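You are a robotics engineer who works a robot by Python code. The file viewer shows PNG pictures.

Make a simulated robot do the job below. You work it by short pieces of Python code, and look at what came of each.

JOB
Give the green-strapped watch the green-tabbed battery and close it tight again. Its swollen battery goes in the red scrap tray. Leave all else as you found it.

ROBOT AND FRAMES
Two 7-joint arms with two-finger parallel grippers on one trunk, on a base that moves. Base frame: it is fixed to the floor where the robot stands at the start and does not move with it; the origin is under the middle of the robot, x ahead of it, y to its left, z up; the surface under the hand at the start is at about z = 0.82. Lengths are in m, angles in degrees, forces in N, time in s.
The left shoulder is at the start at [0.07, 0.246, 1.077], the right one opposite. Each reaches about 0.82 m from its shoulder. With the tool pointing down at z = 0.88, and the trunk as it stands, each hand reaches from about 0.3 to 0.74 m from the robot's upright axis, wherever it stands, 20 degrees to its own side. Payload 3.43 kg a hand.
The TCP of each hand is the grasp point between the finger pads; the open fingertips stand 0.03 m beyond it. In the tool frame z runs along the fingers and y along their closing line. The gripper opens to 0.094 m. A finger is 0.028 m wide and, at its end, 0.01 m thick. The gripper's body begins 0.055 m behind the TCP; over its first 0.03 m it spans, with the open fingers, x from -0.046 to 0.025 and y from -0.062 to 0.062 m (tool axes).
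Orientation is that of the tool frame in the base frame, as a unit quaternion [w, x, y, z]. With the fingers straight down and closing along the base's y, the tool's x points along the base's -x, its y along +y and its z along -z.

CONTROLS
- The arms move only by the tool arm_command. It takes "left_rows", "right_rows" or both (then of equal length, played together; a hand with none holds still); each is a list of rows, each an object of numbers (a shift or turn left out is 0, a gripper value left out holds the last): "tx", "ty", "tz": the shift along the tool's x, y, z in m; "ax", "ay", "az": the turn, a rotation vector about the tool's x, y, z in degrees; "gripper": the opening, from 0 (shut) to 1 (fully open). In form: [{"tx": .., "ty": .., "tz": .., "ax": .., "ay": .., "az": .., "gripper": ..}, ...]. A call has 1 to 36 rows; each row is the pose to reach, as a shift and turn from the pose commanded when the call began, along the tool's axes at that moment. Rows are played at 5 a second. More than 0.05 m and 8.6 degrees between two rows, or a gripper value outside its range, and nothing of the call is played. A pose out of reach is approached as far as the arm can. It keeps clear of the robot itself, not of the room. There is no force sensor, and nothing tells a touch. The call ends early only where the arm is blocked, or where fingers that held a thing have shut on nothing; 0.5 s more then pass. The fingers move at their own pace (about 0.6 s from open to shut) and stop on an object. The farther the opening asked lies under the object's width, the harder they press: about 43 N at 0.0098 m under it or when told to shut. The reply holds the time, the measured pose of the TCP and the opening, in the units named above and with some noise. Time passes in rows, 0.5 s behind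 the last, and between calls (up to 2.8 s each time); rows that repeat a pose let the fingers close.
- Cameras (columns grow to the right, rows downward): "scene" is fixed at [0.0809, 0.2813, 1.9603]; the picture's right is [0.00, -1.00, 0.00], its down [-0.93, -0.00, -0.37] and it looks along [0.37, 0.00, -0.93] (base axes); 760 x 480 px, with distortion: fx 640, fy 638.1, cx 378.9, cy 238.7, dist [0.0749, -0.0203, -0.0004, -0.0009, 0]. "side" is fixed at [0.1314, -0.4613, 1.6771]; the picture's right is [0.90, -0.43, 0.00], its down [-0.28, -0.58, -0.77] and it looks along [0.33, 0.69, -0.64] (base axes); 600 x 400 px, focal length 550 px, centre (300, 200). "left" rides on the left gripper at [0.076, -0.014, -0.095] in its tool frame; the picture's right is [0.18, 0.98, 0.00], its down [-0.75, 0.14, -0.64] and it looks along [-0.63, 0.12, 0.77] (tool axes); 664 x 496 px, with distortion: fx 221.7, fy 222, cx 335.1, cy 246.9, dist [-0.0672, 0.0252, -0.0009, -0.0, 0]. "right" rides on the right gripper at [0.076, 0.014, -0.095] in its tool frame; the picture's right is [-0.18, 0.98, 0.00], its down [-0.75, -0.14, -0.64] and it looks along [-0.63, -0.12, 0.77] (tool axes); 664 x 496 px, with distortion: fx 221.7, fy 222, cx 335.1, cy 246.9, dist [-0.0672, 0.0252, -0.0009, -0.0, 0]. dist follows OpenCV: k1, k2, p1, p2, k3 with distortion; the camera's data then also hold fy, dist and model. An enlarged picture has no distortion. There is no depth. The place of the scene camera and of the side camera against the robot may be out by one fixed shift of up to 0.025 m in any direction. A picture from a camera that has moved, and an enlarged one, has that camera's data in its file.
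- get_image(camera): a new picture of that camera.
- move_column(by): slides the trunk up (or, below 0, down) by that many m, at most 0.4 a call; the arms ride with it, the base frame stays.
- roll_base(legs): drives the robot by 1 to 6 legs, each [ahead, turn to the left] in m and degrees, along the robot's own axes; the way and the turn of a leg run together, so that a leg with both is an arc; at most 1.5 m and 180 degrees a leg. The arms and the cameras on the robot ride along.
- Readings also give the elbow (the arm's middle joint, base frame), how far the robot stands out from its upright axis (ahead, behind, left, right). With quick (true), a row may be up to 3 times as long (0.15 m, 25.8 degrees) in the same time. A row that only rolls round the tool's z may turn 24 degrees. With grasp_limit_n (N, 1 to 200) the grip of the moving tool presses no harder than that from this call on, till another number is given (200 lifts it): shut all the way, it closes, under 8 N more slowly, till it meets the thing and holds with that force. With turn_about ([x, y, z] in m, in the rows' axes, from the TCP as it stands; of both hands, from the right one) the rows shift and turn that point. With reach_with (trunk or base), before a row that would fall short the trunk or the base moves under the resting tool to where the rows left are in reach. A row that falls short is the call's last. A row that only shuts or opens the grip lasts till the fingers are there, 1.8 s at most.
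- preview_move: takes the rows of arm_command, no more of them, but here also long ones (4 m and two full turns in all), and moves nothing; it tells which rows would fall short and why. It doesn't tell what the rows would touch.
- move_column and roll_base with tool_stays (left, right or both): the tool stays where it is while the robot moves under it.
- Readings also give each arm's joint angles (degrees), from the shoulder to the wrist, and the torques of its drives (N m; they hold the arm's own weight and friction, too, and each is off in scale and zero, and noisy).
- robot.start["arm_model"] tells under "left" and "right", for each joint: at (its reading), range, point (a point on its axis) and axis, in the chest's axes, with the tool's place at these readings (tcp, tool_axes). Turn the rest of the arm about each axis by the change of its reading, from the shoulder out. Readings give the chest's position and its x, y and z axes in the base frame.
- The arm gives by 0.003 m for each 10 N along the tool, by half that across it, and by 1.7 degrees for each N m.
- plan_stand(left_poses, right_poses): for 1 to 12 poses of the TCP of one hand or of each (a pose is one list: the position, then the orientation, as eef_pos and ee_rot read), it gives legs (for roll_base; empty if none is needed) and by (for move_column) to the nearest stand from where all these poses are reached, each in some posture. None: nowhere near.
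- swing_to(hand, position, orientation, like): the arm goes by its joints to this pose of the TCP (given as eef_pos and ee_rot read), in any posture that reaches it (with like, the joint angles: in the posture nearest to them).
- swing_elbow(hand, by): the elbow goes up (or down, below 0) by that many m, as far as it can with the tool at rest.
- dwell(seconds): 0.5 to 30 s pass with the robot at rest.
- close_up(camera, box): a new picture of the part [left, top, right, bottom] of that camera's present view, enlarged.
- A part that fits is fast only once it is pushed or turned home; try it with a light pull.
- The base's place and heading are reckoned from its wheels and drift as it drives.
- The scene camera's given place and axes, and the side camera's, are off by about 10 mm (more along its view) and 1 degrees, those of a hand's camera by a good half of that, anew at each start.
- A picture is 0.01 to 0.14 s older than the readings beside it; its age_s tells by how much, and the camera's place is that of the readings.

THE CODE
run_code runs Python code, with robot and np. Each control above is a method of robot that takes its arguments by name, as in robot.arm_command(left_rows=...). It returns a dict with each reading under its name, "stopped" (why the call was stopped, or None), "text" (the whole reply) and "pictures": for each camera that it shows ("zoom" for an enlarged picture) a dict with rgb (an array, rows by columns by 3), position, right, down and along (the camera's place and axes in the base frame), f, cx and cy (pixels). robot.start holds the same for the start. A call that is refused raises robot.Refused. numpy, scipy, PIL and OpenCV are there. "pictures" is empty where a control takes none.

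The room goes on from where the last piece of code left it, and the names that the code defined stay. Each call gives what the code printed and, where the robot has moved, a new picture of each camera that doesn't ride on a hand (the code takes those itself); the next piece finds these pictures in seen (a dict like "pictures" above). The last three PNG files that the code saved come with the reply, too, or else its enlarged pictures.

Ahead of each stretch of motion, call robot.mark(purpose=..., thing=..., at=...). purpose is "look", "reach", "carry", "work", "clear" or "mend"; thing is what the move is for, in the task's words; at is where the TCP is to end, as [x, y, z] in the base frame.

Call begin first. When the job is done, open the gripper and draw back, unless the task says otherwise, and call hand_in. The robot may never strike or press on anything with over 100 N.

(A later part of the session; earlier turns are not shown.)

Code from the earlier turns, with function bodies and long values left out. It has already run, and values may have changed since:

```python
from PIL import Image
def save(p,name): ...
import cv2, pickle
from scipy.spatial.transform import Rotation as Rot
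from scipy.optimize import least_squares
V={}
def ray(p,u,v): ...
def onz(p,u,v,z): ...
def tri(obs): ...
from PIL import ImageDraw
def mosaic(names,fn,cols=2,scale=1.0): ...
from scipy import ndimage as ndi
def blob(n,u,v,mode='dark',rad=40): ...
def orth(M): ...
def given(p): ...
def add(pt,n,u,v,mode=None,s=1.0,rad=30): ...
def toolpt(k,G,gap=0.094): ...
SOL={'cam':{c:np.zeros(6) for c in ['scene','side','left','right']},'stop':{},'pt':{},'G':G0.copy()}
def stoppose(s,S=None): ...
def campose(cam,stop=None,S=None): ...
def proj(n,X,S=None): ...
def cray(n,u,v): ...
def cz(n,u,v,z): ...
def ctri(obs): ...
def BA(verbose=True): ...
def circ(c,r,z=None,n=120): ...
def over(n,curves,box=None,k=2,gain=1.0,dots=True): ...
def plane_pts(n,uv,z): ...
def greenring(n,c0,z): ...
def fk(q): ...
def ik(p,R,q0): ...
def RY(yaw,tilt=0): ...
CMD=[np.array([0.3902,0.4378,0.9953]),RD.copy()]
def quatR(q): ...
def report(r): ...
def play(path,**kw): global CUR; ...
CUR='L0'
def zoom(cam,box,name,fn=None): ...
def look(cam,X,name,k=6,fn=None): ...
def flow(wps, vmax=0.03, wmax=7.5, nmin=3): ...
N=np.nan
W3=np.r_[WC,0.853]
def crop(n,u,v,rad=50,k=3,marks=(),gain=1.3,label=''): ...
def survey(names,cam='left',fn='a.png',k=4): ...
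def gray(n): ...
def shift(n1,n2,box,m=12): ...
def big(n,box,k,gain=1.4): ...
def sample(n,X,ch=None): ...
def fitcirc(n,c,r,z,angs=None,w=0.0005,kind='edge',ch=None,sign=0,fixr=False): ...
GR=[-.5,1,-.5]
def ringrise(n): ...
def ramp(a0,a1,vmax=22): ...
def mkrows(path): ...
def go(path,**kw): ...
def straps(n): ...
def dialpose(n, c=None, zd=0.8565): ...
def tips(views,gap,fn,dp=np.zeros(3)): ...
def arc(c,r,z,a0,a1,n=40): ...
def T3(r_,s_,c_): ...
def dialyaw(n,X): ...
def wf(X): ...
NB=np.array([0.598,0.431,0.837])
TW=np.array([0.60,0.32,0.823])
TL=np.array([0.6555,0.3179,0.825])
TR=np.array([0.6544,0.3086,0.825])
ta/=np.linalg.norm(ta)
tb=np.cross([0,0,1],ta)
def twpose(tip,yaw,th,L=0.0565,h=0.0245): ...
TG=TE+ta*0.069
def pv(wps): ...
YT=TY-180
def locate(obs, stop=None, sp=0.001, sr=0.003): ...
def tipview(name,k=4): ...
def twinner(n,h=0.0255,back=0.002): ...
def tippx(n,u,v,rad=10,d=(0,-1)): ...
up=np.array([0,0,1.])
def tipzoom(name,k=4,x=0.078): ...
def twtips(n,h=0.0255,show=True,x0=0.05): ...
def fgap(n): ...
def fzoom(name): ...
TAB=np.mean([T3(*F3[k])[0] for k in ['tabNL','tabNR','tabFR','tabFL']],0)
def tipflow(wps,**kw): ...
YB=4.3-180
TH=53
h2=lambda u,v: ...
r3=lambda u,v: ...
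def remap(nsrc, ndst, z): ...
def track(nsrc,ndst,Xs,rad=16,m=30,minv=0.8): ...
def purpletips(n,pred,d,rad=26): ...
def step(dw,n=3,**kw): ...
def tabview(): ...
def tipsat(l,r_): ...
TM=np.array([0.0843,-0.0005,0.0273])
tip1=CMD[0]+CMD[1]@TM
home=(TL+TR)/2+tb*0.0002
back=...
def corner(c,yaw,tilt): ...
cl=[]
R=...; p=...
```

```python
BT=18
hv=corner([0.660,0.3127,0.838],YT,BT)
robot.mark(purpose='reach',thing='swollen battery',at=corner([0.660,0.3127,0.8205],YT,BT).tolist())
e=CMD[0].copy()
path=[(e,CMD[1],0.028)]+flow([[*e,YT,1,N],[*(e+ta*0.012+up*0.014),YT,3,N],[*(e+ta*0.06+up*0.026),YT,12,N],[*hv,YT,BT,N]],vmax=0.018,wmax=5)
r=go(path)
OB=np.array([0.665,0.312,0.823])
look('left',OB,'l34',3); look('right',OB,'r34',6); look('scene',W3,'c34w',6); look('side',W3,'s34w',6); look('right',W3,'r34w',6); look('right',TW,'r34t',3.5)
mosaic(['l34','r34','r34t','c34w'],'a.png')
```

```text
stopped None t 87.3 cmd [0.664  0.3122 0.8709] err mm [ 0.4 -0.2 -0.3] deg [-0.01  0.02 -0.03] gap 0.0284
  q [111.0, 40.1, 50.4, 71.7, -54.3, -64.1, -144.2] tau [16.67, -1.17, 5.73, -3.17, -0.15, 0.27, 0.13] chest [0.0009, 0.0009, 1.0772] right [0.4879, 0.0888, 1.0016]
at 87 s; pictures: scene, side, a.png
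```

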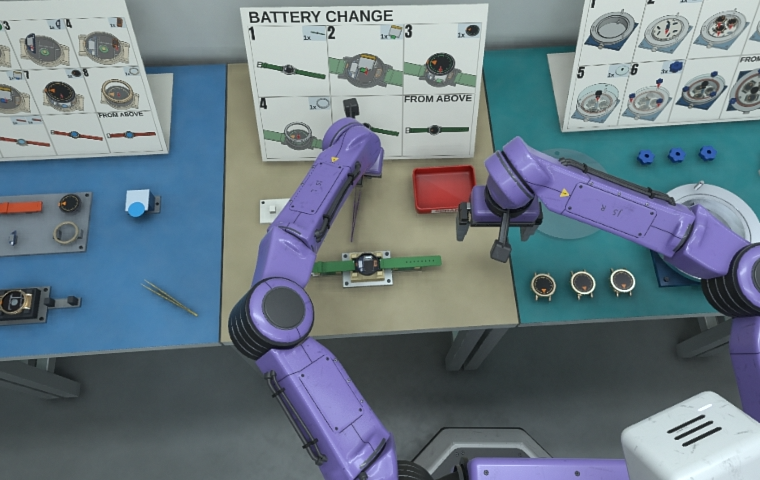

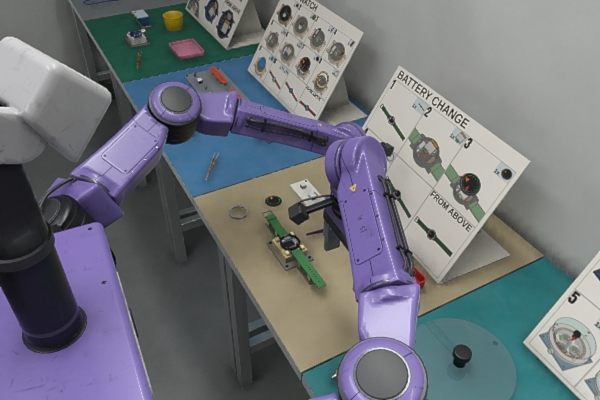

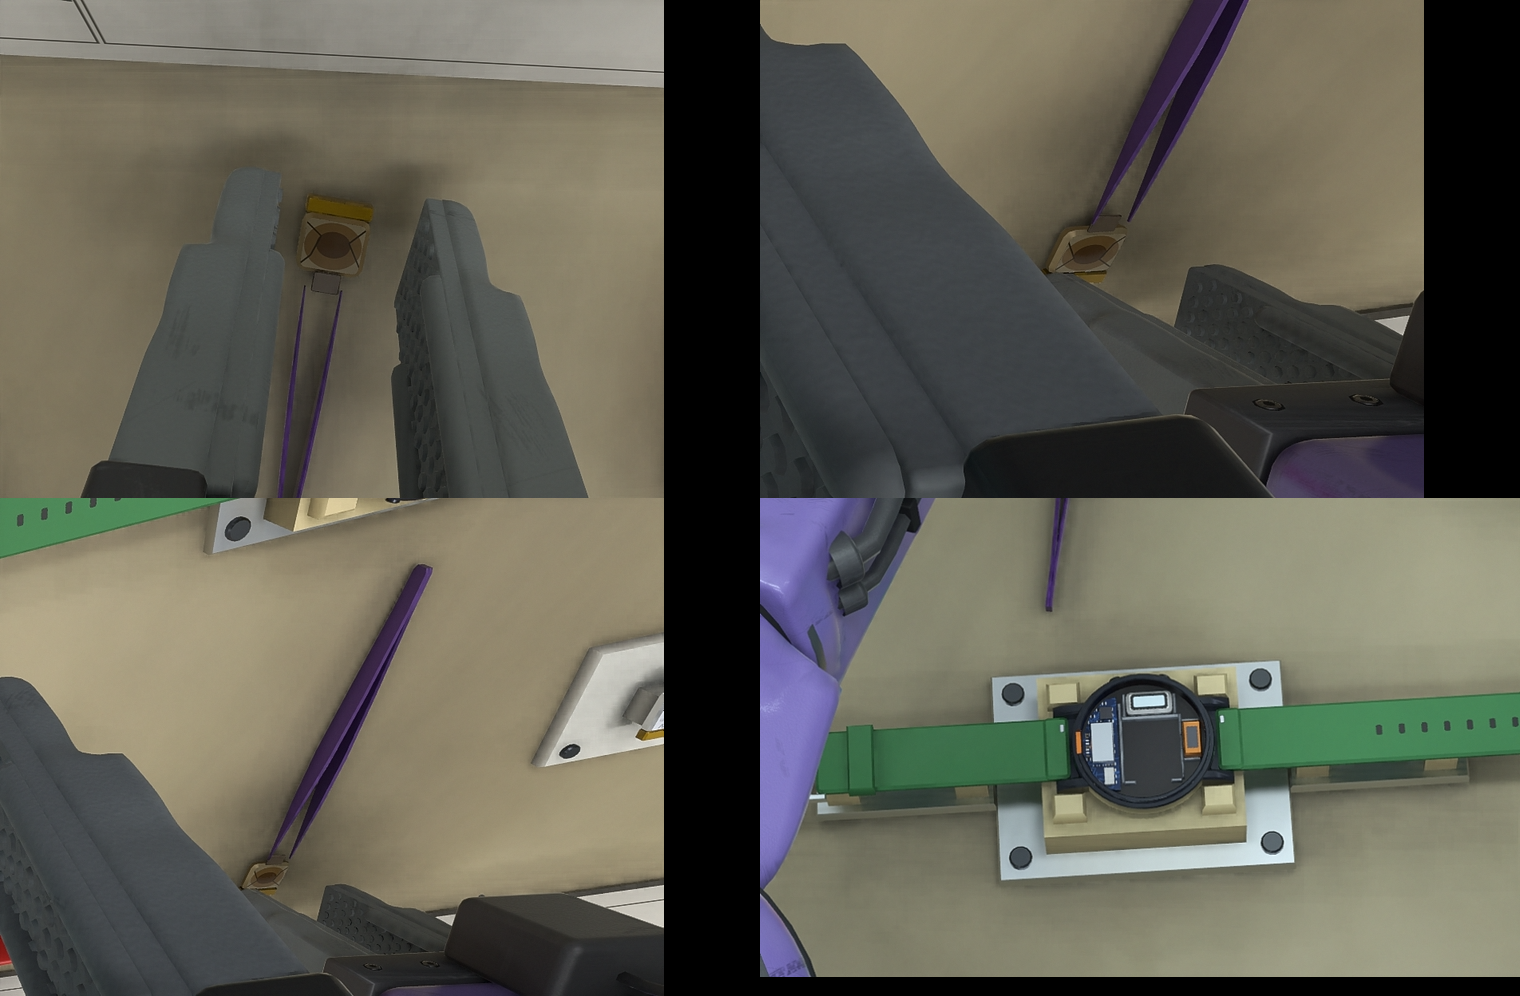

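```python
X,e=ctri([('l34',333,245),('r34',327,251)]); print(X,e,cz('l34',333,245,0.8243),cz('l34',326,284,0.824),cz('l34',305,286,0.8247),cz('l34',341,291,0.8247))
X=cz('l34',333,245,0.8243); c=X-ta*0.002; c[2]=0.8205
BG=corner(c,YT,BT)
path=flow([[*CMD[0],YT,BT,N],[*BG[:2],BG[2]+0.006,YT,BT,N],[*BG,YT,BT,N]],vmax=0.006)+[(BG,RY(YT,BT),0.0)]
r=go(path,grasp_limit_n=6)
look('left',OB,'l35',4,'a.png')
```

```text
[0.6662 0.3122 0.8226] [0.19 0.19] [0.6668 0.3121 0.8243] [0.6564 0.3133 0.824 ] [0.6559 0.3185 0.8247] [0.655  0.3094 0.8247]
stopped None t 90.1 cmd [0.6688 0.3119 0.8534] err mm [0.3 1.  0.5] deg [-0.04 -0.09  0.09] gap 0.0165
  q [108.6, 38.8, 50.2, 69.6, -54.5, -62.0, -145.6] tau [16.88, -1.31, 5.79, -3.11, -0.08, 0.21, 0.09] chest [0.0008, 0.0009, 1.0772] right [0.4878, 0.0888, 1.0017]
at 90 s; pictures: scene, side, a.png
```

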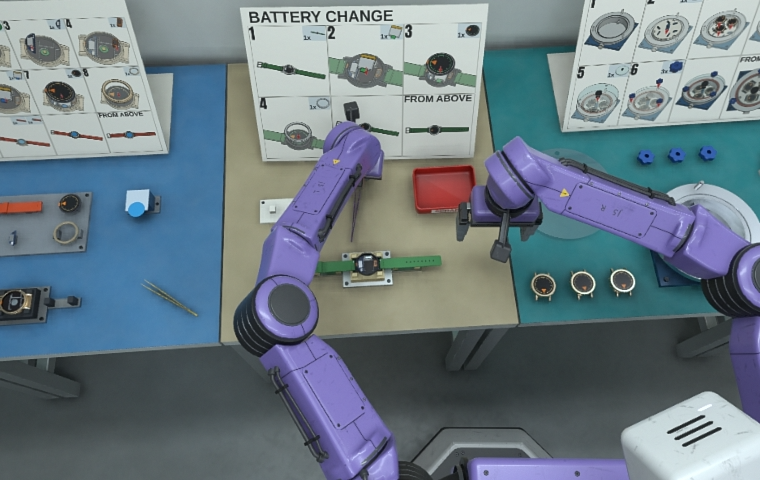

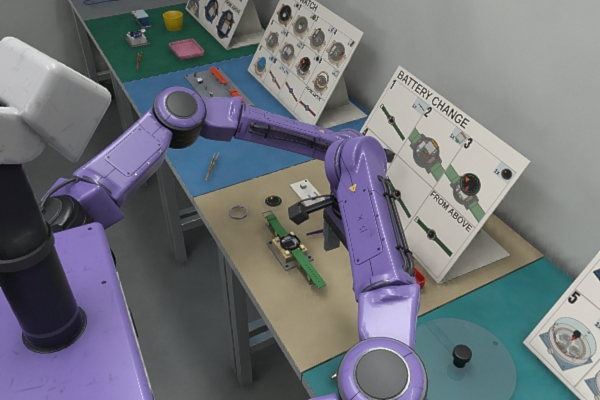

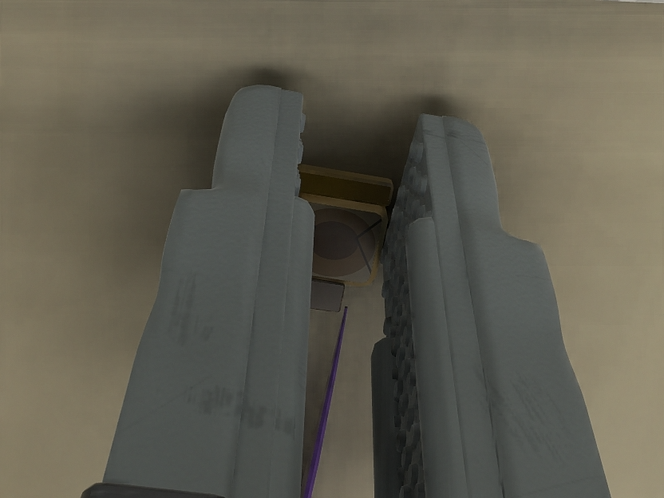

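```python
TP=corner([0.632,0.162,0.8228],YT,BT)
robot.mark(purpose='carry',thing='swollen battery into the red scrap tray',at=TP.tolist())
path=flow([[*BG,YT,BT,N],[*(BG+ta*0.003+up*0.014),YT,BT,N],[0.655,0.25,BG[2]+0.046,YT,BT,N],[TP[0]+0.002,TP[1]+0.008,TP[2]+0.033,YT,BT,N],[*TP[:2],TP[2]+0.008,YT,BT,N],[*TP,YT,BT,N]],vmax=0.024)
print([(round(p[1],3),round(p[2]-BG[2],3)) for p,_,_ in path])
r=go(path)
look('left',[0.634,0.162,0.824],'l36',2.5); look('right',[0.634,0.15,0.83],'r36',5); look('scene',[0.62,0.24,0.83],'c36',4); mosaic(['l36','r36','c36'],'a.png')
```

```text
[(np.float64(0.312), np.float64(0.002)), (np.float64(0.312), np.float64(0.008)), (np.float64(0.311), np.float64(0.016)), (np.float64(0.299), np.float64(0.029)), (np.float64(0.277), np.float64(0.04)), (np.float64(0.253), np.float64(0.046)), (np.float64(0.231), np.float64(0.045)), (np.float64(0.204), np.float64(0.043)), (np.float64(0.181), np.float64(0.039)), (np.float64(0.169), np.float64(0.034)), (np.float64(0.163), np.float64(0.019)), (np.float64(0.162), np.float64(0.008)), (np.float64(0.162), np.float64(0.004)), (np.float64(0.162), np.float64(0.002))]
stopped None t 93.3 cmd [0.636  0.1615 0.8557] err mm [-0.6  1.1  1.2] deg [-0.04 -0.09  0.09] gap 0.0165
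  q [113.1, 25.7, 48.6, 80.8, -59.3, -59.7, -122.2] tau [15.62, 0.04, 5.14, -3.21, 0.02, 0.17, 0.1] chest [0.0001, 0.001, 1.0756] right [0.4876, 0.0887, 1.0018]
at 93 s; pictures: scene, side, a.png
```

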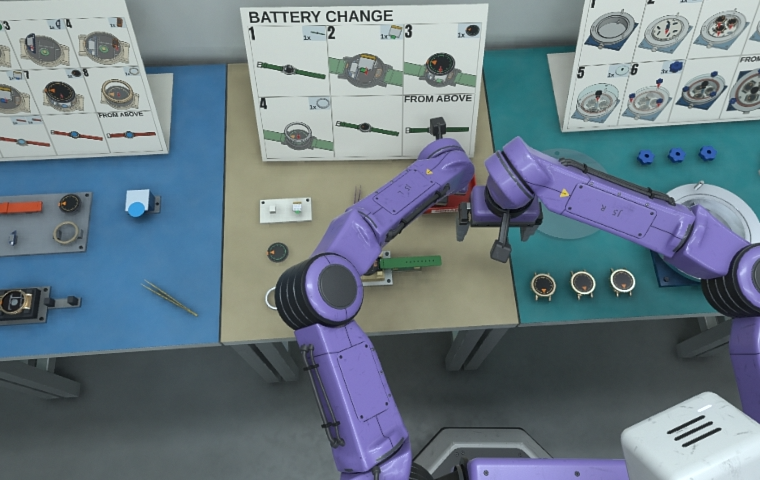

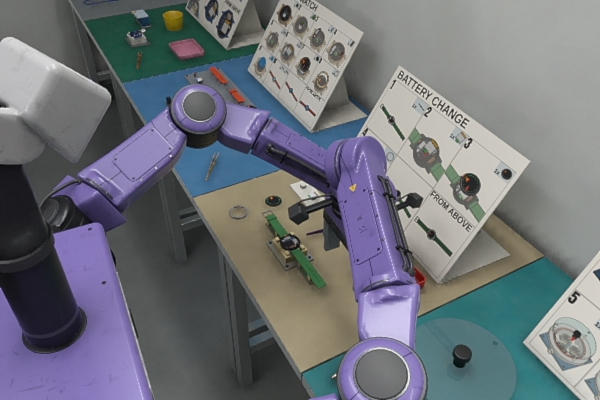

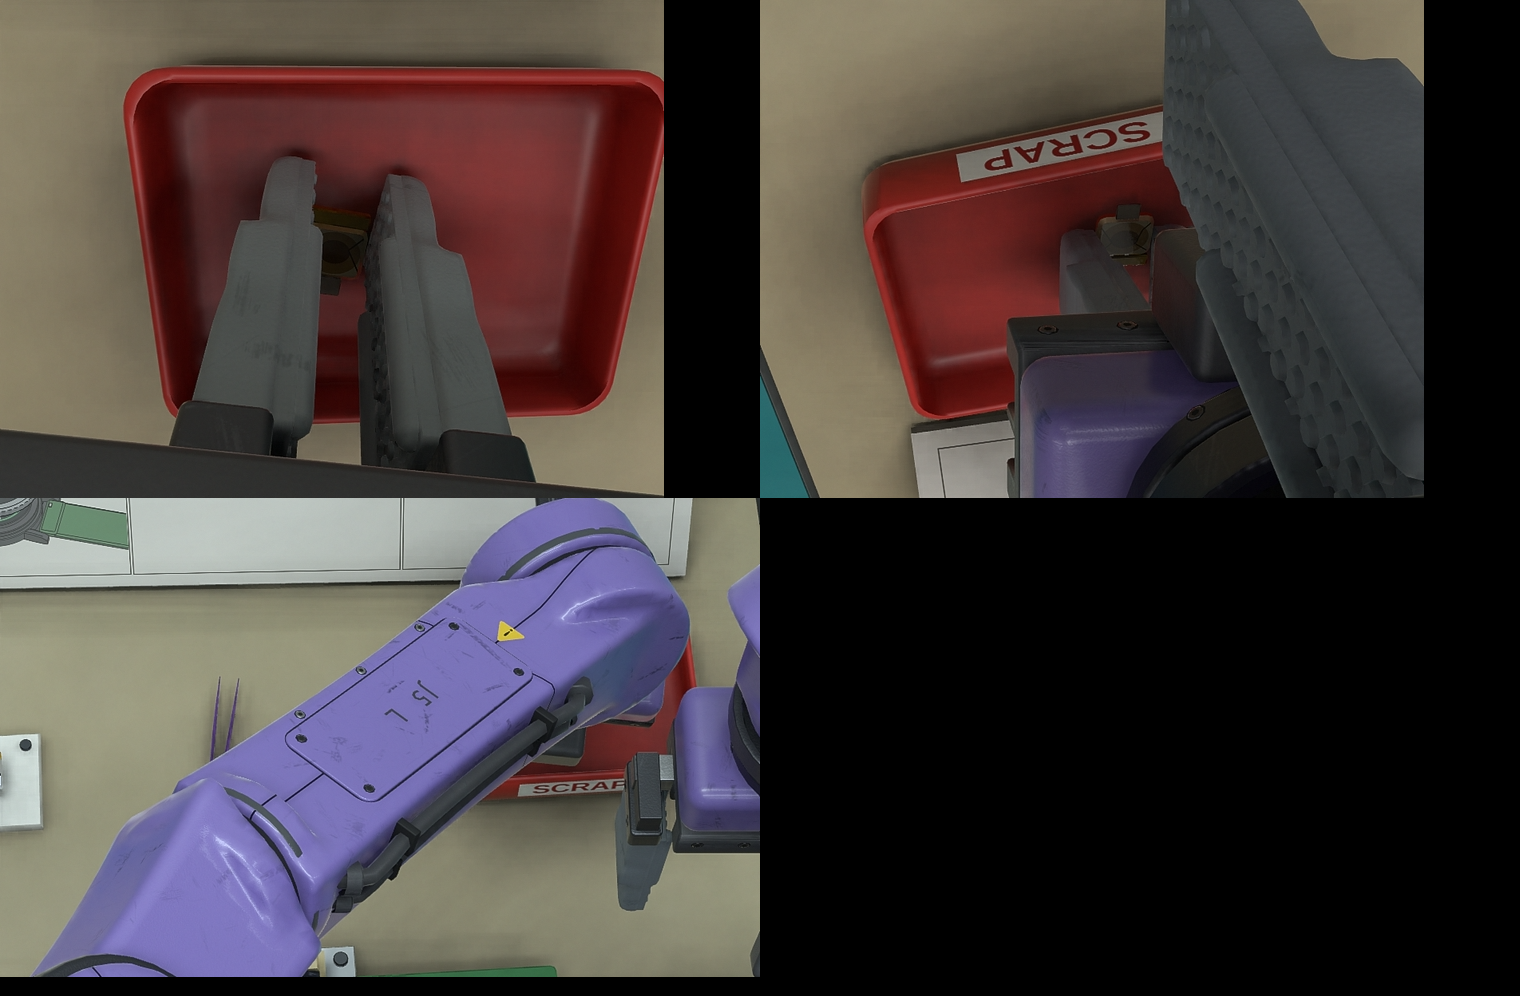

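```python
def ortho(n,c,yaw,z,half=0.016,k=25,gain=1.3,rects=(),grid=True):
    # top view: up = +x, left = +y of the turned frame; k px per mm
    m=int(2*half*1000*k); a=half-(np.arange(m)+.5)/k/1000; Rz=Rot.from_euler('z',yaw,degrees=True).as_matrix()
    X=np.r_[c[:2],z]+np.stack(np.broadcast_arrays(a[:,None],a[None,:],0.),-1)@Rz.T; q=proj(n,X).astype(np.float32)
    im=cv2.remap(V[n]['rgb'],q[...,0],q[...,1],cv2.INTER_CUBIC); im=Image.fromarray(np.clip(255*(im/255.)**(1/gain),0,255).astype('uint8')); d=ImageDraw.Draw(im)
    f=lambda v:(half*1000-v)*k
    if grid:
        for i in range(-20,21,5):
            for j in range(-20,21,5): d.ellipse([f(j)-1.2,f(i)-1.2,f(j)+1.2,f(i)+1.2],fill='red' if (i or j) else 'cyan')
    for x0,x1,y0,y1 in rects: d.rectangle([f(y1),f(x1),f(y0),f(x0)],outline='cyan')
    d.text((3,3),n,fill='white'); return im
look('scene',NB,'c36b',6); look('side',NB,'s36b',6); look('scene',[0.51,0.465,0.825],'c36d',6)
for n in ['c36d','s19d','l19d']: print(n,[fitcirc(n,[0.51,0.4655],0.0147,z,w=0.003,kind='peak',ch=GR)[:2] for z in [0.8245,0.8255]])
NBC=np.array([0.5985,0.4311])
mosaic([ortho(n,NBC,3.6,0.8381,0.019,15,rects=[(-9.25,9.25,-8.5,8.5)]) for n in ['c36b','l_b','r_b','l19b','s36b','l18b']],'a.png',3)
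mosaic([ortho(n,[0.4772,0.2963],3.6,0.8493,0.021,20,1.6) for n in ['c34w','r34w','s34w']]+[ortho('c18w',[0.477,0.2977],3.6,0.8493,0.021,20,1.6)],'b.png',2)
```

```text
c36d [(array([0.5103, 0.4653]), np.float64(0.01470444312078401)), (array([0.5099, 0.4651]), np.float64(0.01469145781587808))]
s19d [(array([0.5103, 0.4651]), np.float64(0.014690977753071096)), (array([0.5098, 0.464 ]), np.float64(0.014673620522860129))]
l19d [(array([0.5101, 0.4655]), np.float64(0.014697807524106474)), (array([0.5114, 0.4644]), np.float64(0.014587786544899018))]
at 93 s; pictures: a.png, b.png
```

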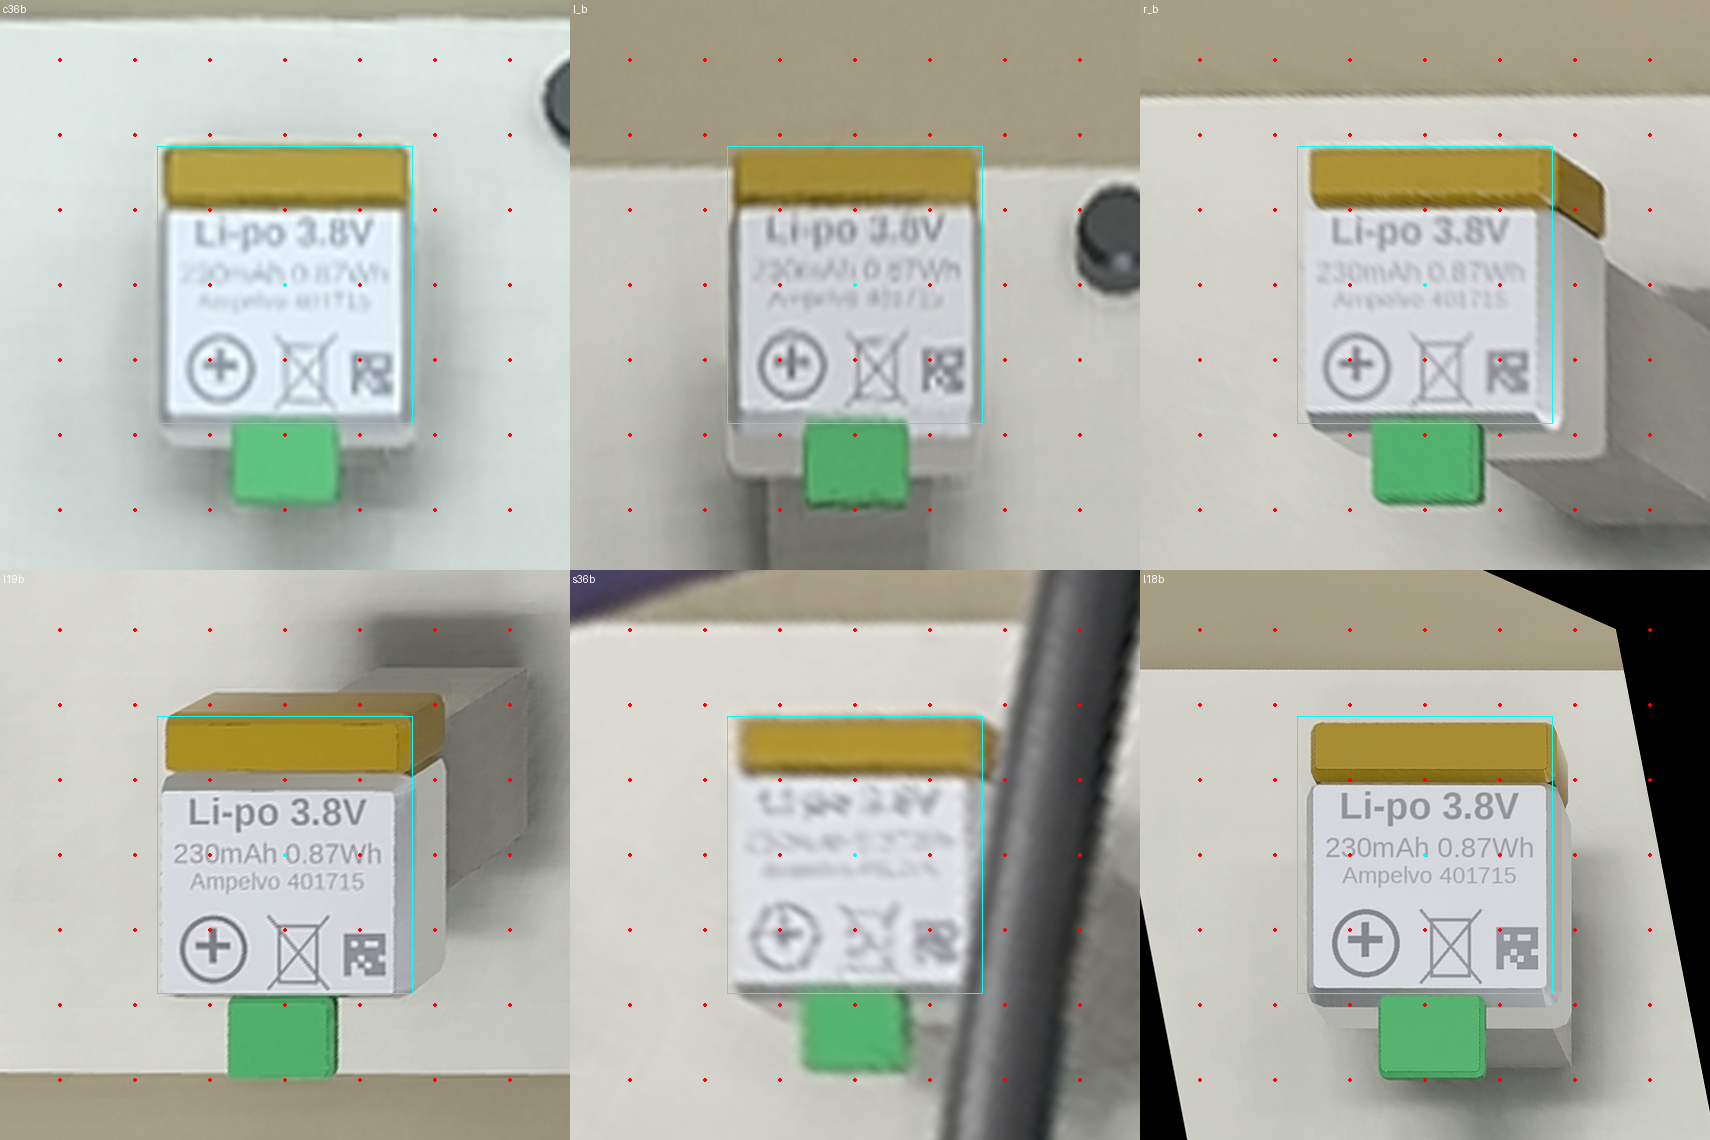

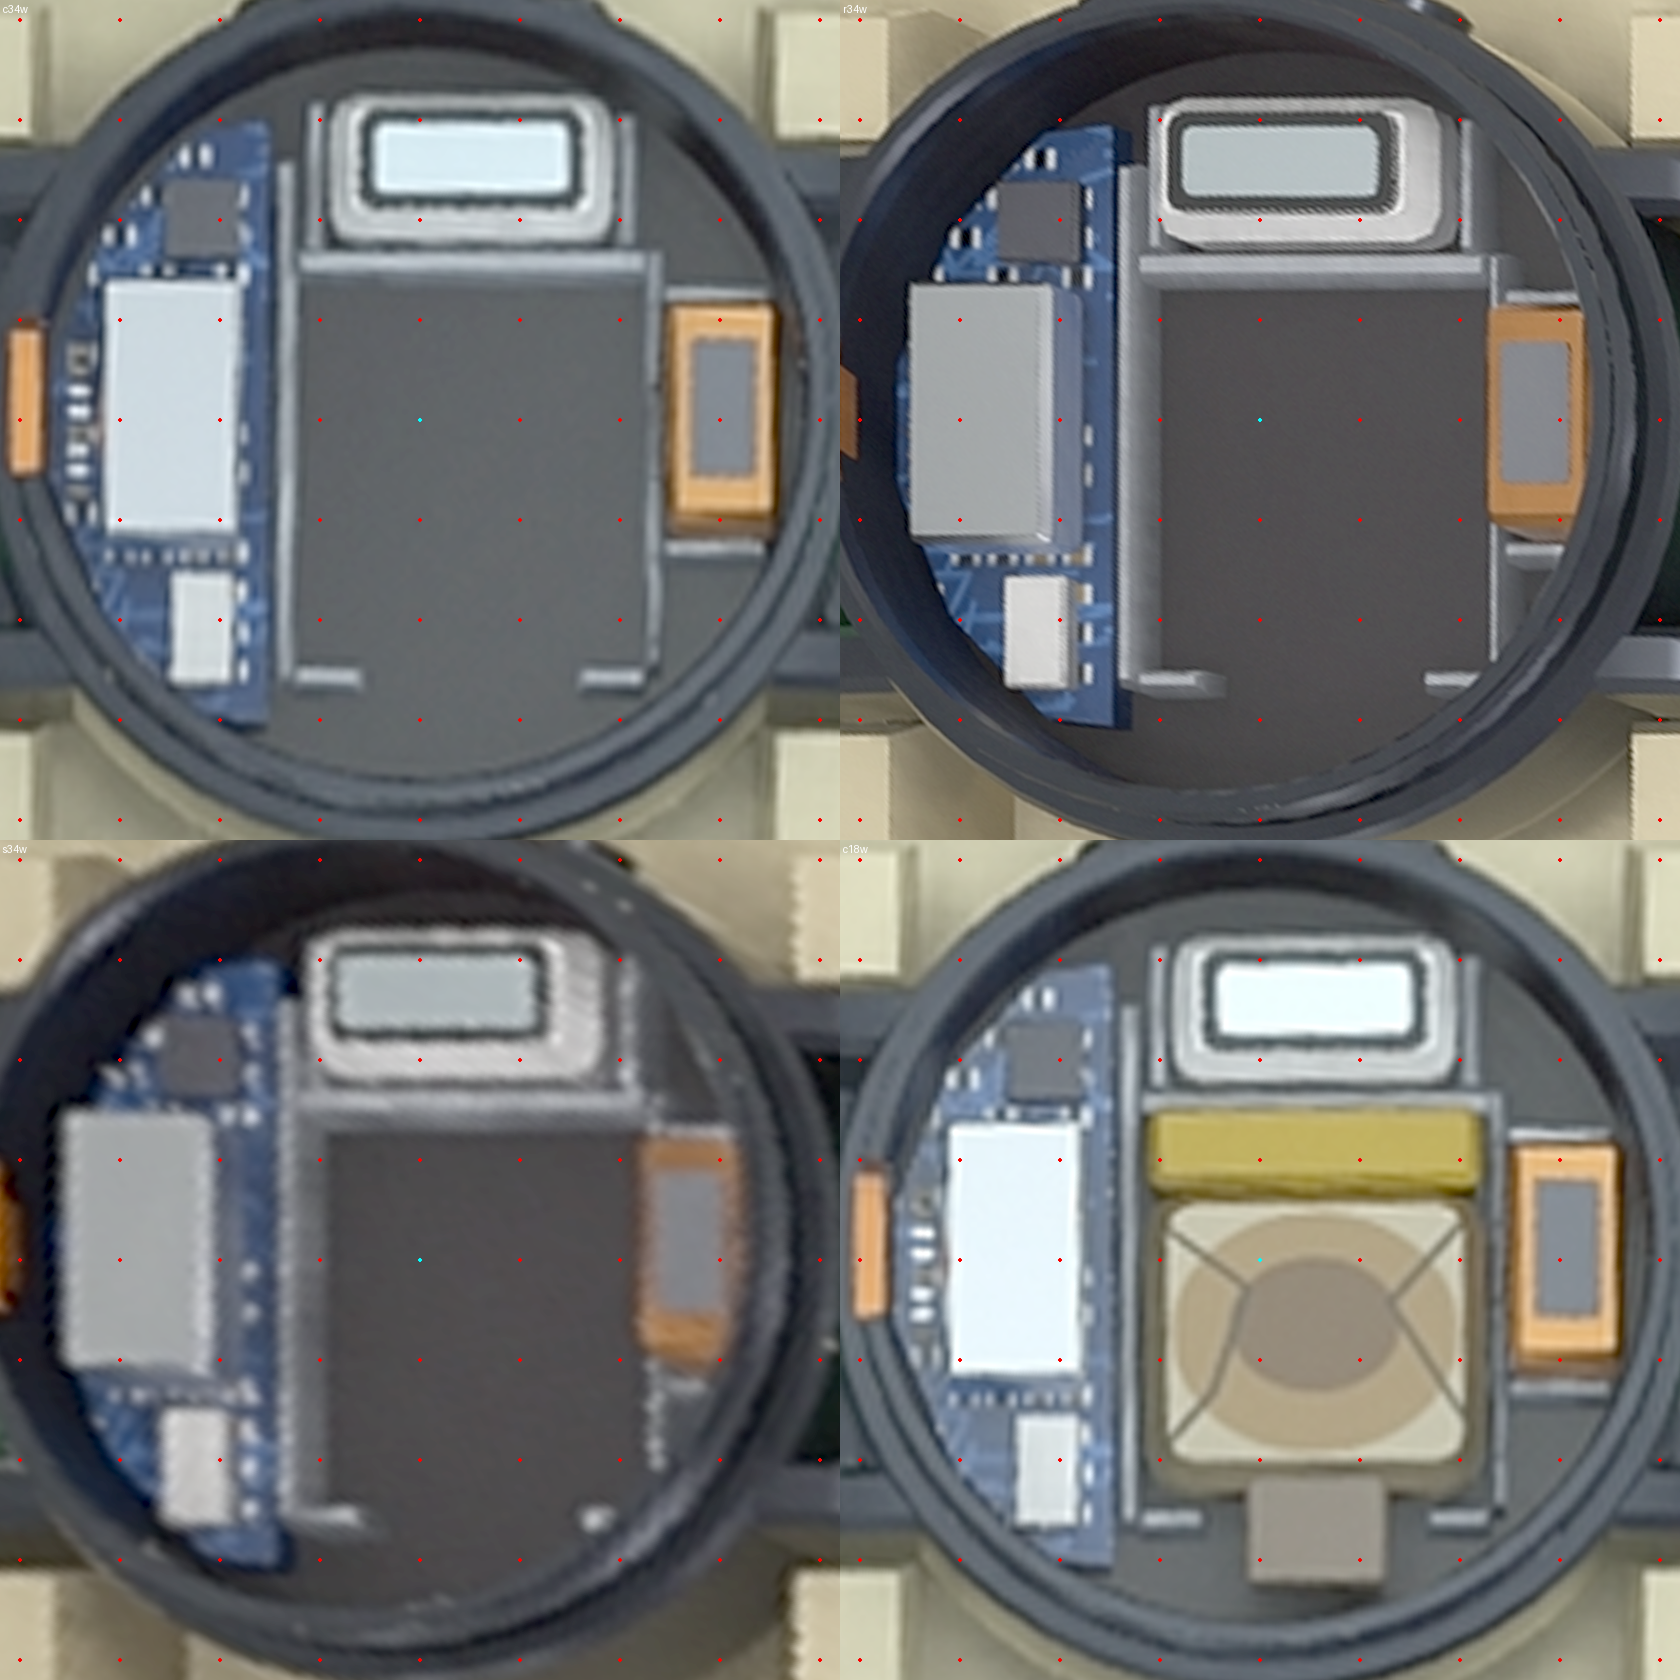

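```python
YN=3.6-180; NT=10
def tipc(c,yaw,tilt): return np.array(c)-RY(yaw,tilt)@np.array([0,0,0.03])
NG=tipc([*NBC,0.8378],YN,NT)-np.array([0.0002,0.0001,0.0004])
robot.mark(purpose='reach',thing='green-tabbed battery',at=NG.tolist())
path=[(TP,RY(YT,BT),0.027)]+flow([[*TP,YT,BT,N],[TP[0]-0.002,TP[1]+0.003,TP[2]+0.03,YT,BT,N],[0.615,0.29,0.905,YT+5,14,N],[NG[0]+0.001,NG[1]-0.003,NG[2]+0.02,YN,NT,N],[*NG[:2],NG[2]+0.006,YN,NT,N],[*NG,YN,NT,N]],vmax=0.032)
print([(round(float(p[1]),3),round(float(p[2]),3)) for p,_,_ in path])
r=go(path)
look('left',np.r_[NBC,0.838],'l37',5); look('left',SOL['pt']['sboltR'],'l37a',5); look('left',SOL['pt']['sboltL'],'l37b',5); look('right',NB,'r37',6); look('scene',[0.645,0.16,0.83],'c37tr',5); look('side',NB,'s37',6)
mosaic(['l37','r37','c37tr','s37'],'a.png')
ob=[]
for n,k in [('l37a','sboltR'),('l37b','sboltL')]:
    u,v=proj(n,SOL['pt'][k]); ob.append((n,*blob(n,u,v,'dark',70)[:2],SOL['pt'][k]))
GT=ctri([(n,*blob(n,*proj(n,[0.5867,0.4303,0.838]),'green',40)[:2]) for n in ['c36b','l_b','r_b']]); print(GT)
Rb=Rot.from_euler('z',3.6,degrees=True).as_matrix()
LBL=[np.r_[NBC,0.8383]+Rb@np.array([a,b,0])/1000 for a,b in [(3.5,4),(3.5,-4),(-5.5,4.3),(-5.7,-1.3),(-5.8,-5.7)]]
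ob+=track('l_b','l37',LBL,rad=18,minv=0.6)
locate(ob); p,R=stoppose(CUR); print('battery top centre in tool',(R.T@(np.r_[NBC,0.8383]-p)*1000).round(2),'tip centre',p+R@[0,0,0.0299])
tips(['r37','s37'],r['left_finger_gap'],'b.png')
```

```text
[(0.162, 0.856), (0.162, 0.858), (0.162, 0.866), (0.163, 0.878), (0.166, 0.887), (0.181, 0.894), (0.209, 0.899), (0.244, 0.903), (0.278, 0.905), (0.307, 0.905), (0.342, 0.903), (0.377, 0.9), (0.407, 0.895), (0.425, 0.889), (0.43, 0.881), (0.431, 0.872), (0.431, 0.868), (0.431, 0.867)]
stopped None t 97.4 cmd [0.5931 0.4307 0.8669] err mm [ 0.7  1.7 -0.3] deg [-0.07  0.01 -0.16] gap 0.0266
  q [118.0, 55.3, 44.1, 77.5, -51.4, -74.4, -141.9] tau [13.41, -3.51, 6.22, -2.77, -0.09, 0.2, 0.05] chest [0.0008, 0.0003, 1.0786] right [0.4877, 0.0888, 1.0017]
(array([0.5868, 0.4303, 0.8381]), array([0.11, 0.09, 0.03]))
L37 true-cmd mm [0.24 0.35 0.45] deg [-0.02 -0.07  0.14] res [ 26.1 -25.    0.2   0.7   9.    9.6  -1.4  -0.4  -1.4  -0.3  -1.8  -0. ]
battery top centre in tool [-0.02  0.25 29.54] tip centre [0.5986 0.4314 0.838 ]
at 97 s; pictures: scene, side, a.png, b.png
```

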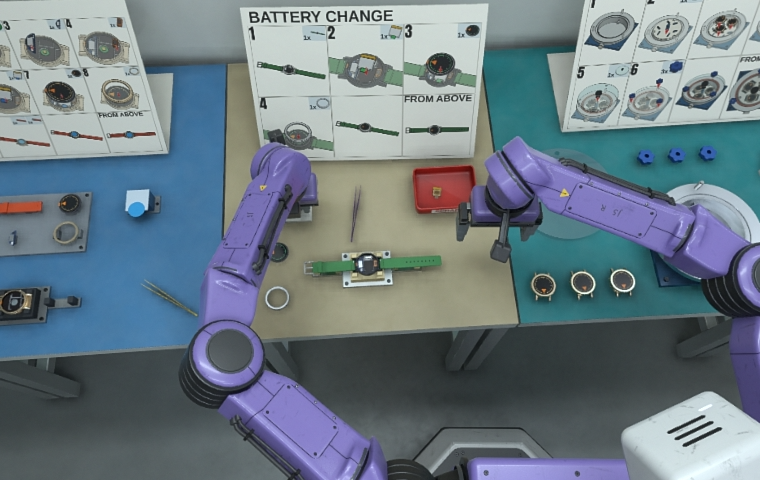

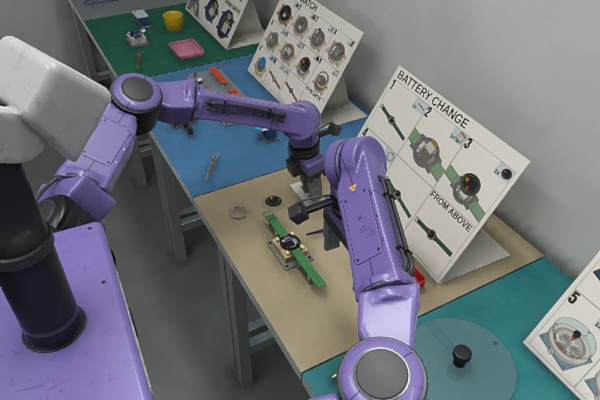

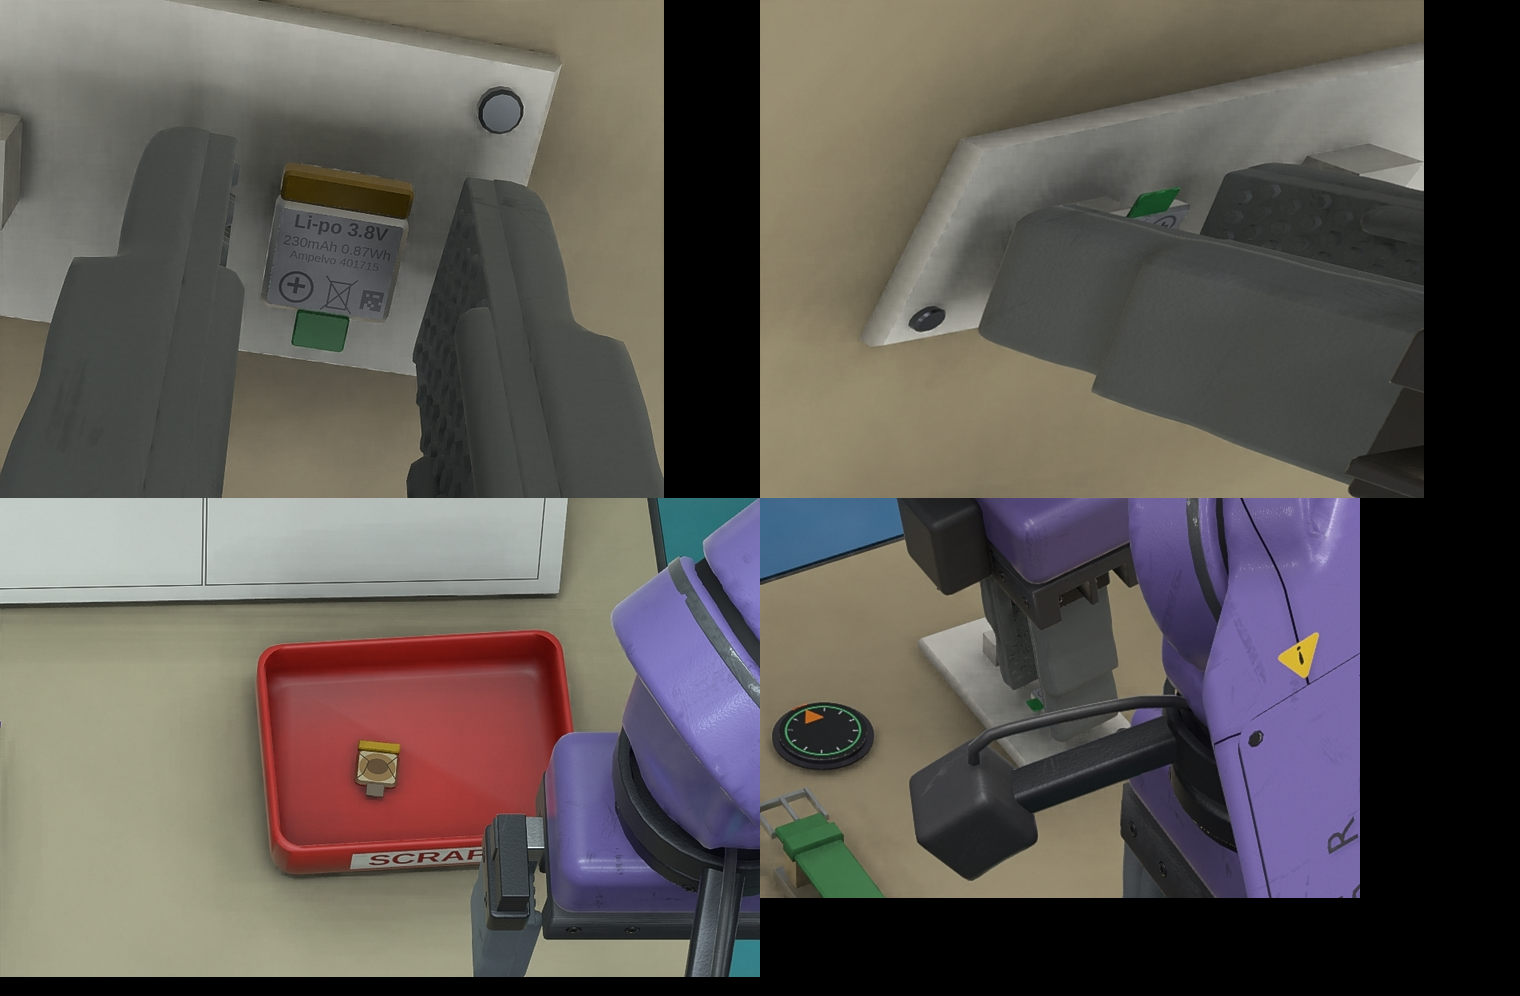

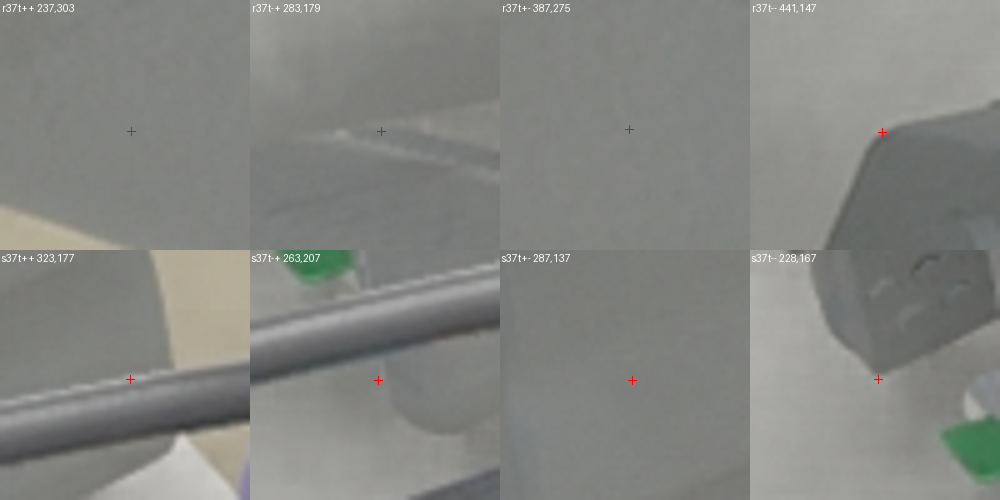

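```python
NG2=NG+np.array([0,-0.0002,-0.0005])
r=go([(NG2,CMD[1],0.022),(NG2,CMD[1],0.0)],grasp_limit_n=6)
look('left',np.r_[NBC,0.838],'l38',5); look('left',SOL['pt']['sboltR'],'l38a',5); look('left',SOL['pt']['sboltL'],'l38b',5); look('right',NB,'r38',6); look('side',NB,'s38',6)
mosaic(['l38','r38','l38a','l38b'],'a.png')
print(shift('r37','r38',(365,183,425,210)))
```

```text
stopped None t 99.1 cmd [0.5931 0.4305 0.8664] err mm [ 0.4  1.7 -0.2] deg [-0.08  0.13 -0.16] gap 0.0168
  q [118.0, 55.3, 44.0, 77.6, -51.4, -74.4, -141.9] tau [14.25, -3.02, 6.21, -2.53, -0.04, 0.13, 0.08] chest [0.0008, 0.0003, 1.0786] right [0.4878, 0.0889, 1.0016]
(array([ 6. , -2.8]), 0.85)
at 99 s; pictures: scene, side, a.png
```

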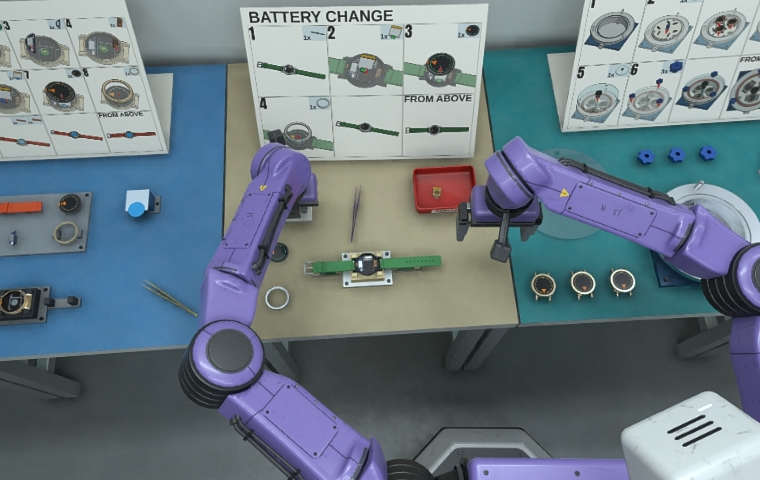

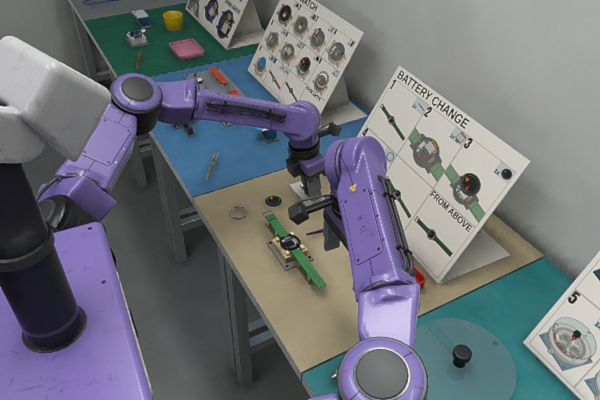

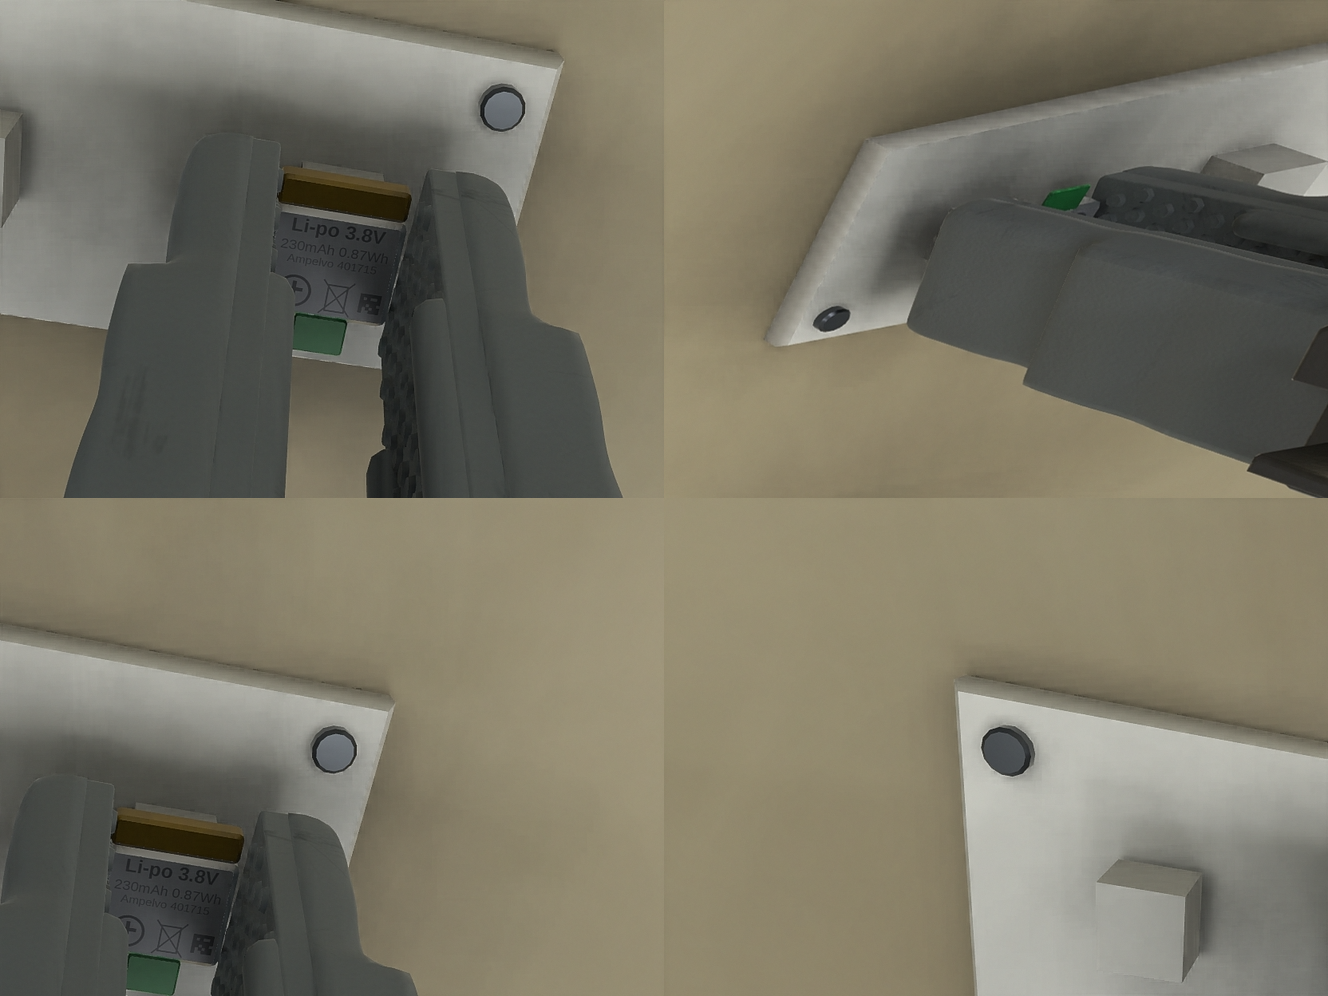

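```python
def boltc(n,k,rad=34):
    u,v=proj(n,SOL['pt'][k]); g=gray(n); x0,y0=int(u-rad),int(v-rad); s=g[y0:y0+2*rad,x0:x0+2*rad]; m=ndi.binary_fill_holes(s<0.7*np.percentile(s,60)); lab,_=ndi.label(m); yy,xx=np.nonzero(lab==lab[rad,rad]); return (n,xx.mean()+x0,yy.mean()+y0,SOL['pt'][k])
def greenc(n,X,rad=45): return (n,*blob(n,*proj(n,X),'green',rad)[:2])
ob=[boltc('l37a','sboltR'),boltc('l37b','sboltL'),(*greenc('l37',GT[0]),GT[0])]+track('l_b','l37',LBL[2:],rad=18,minv=0.6)+[('r37',465.7,172,('tool',toolpt('t--',SOL['G'],0.0266))),('s37',252.3,191,('tool',toolpt('t--',SOL['G'],0.0266)))]
locate(ob,'L37'); locate([boltc('l38a','sboltR'),boltc('l38b','sboltL')])
B0=np.r_[NBC,0.8383]
BF=[cz('l37',u,v,z) for u,v,z in [(303,226,.8383),(335,229,.8383),(378,235,.8383),(339,295,.8383),(372,300,.8383),(335,261,.8383),(343,351,.8382),(411,201,.8379),(284,183,.8379)]]
BL=np.array([Rb.T@(X-B0) for X in BF]); print((BL*1000).round(1))
def batpose(n,R0,t0,extra=(),sig=(0.0006,0.05)):
    # track the battery's marks from l37 into view n and fit its pose in the world
    def W(x): return Rot.from_rotvec(x[3:]).as_matrix()@R0,t0+x[:3]
    ob=[]; g=gray(n)
    for b in BL:
        a=np.linspace(-0.0018,0.0018,2); Q=np.array([[i,j,0] for i in a for j in a])+b
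        H=cv2.getPerspectiveTransform(proj('l37',B0+Q@Rb.T).astype(np.float32),proj(n,t0+Q@R0.T).astype(np.float32)); w=cv2.warpPerspective(gray('l37'),H,g.shape[::-1])
        u,v=proj(n,t0+R0@b); iu,iv=int(round(u)),int(round(v)); rad,m=10,14
        A=cv2.resize(w[iv-rad:iv+rad,iu-rad:iu+rad],None,fx=5,fy=5,interpolation=cv2.INTER_CUBIC); Bm=cv2.resize(g[iv-rad-m:iv+rad+m,iu-rad-m:iu+rad+m],None,fx=5,fy=5,interpolation=cv2.INTER_CUBIC)
        _,val,_,l=cv2.minMaxLoc(cv2.matchTemplate(Bm,A,cv2.TM_CCOEFF_NORMED))
        if val>0.7: ob.append((n,u+l[0]/5-m,v+l[1]/5-m,b))
    ob+=list(extra)
    def res(x):
        R,t=W(x); return np.r_[np.concatenate([(proj(o[0],t+R@o[3])-o[1:3])/0.4 for o in ob]),x[:3]/sig[0],x[3:]/sig[1]]
    o=least_squares(res,np.zeros(6),x_scale=1e-3,loss='soft_l1'); R,t=W(o.x); p,Rt=stoppose(V[n]['stop'])
    print(n,len(ob),'res',(o.fun[:-6]*0.4).round(1)); print(' world',t,Rot.from_matrix(R).as_euler('ZYX',degrees=True).round(2),'tool',(Rt.T@(t-p)*1000).round(2))
    return Rt.T@R,Rt.T@(t-p)
GTl=Rb.T@(GT[0]-B0); off=np.array(greenc('r37',GT[0])[1:])-proj('r37',GT[0]); print(off)
g_=greenc('r38',GT[0]); BR,Bt=batpose('l38',Rb,B0,[('r38',g_[1]-off[0],g_[2]-off[1],GTl)],sig=(0.001,0.05))
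ortho('l37',NBC,3.6,0.8383,0.016,25,rects=[(-9.5,9.5,-8.5,8.5)]).save('a.png'); ortho('l37',NBC,3.6,0.8346,0.016,25,rects=[(-9.5,9.5,-8.5,8.5)]).save('b.png')
```

```text
L37 true-cmd mm [0.07 0.48 0.09] deg [-0.    0.02  0.05] res [-0.1  0.2  0.1  0.4 -0.6  0.9 -0.1 -0.3  0.  -0.3 -0.1 -0.1  1.1 -0.7  0.2  1.9]
L38 true-cmd mm [-0.33  0.52  0.02] deg [0.01 0.01 0.01] res [-0.1 -0.  -0.   0. ]
[[  2.8   4.7   0. ]
 [  3.1   0.7   0. ]
 [  3.3  -4.9   0. ]
 [ -5.9  -1.6   0. ]
 [ -5.9  -6.    0. ]
 [ -1.2  -0.2   0. ]
 [-14.1  -3.7  -0.1]
 [  8.3  -8.1  -0.4]
 [  7.9   7.9  -0.4]]
[ 0.8321 -0.3949]
l38 9 res [-0.1  0.1  0.1 -0.   0.1 -0.2 -0.1  0.1 -0.1 -0.  -0.1  0.1 -0.3  0.3 -0.   0.  -3.   1.7]
 world [0.5977 0.4314 0.8385] [3.51 0.1  0.61] tool [ 0.06 -0.11 28.36]
at 99 s; pictures: a.png, b.png
```

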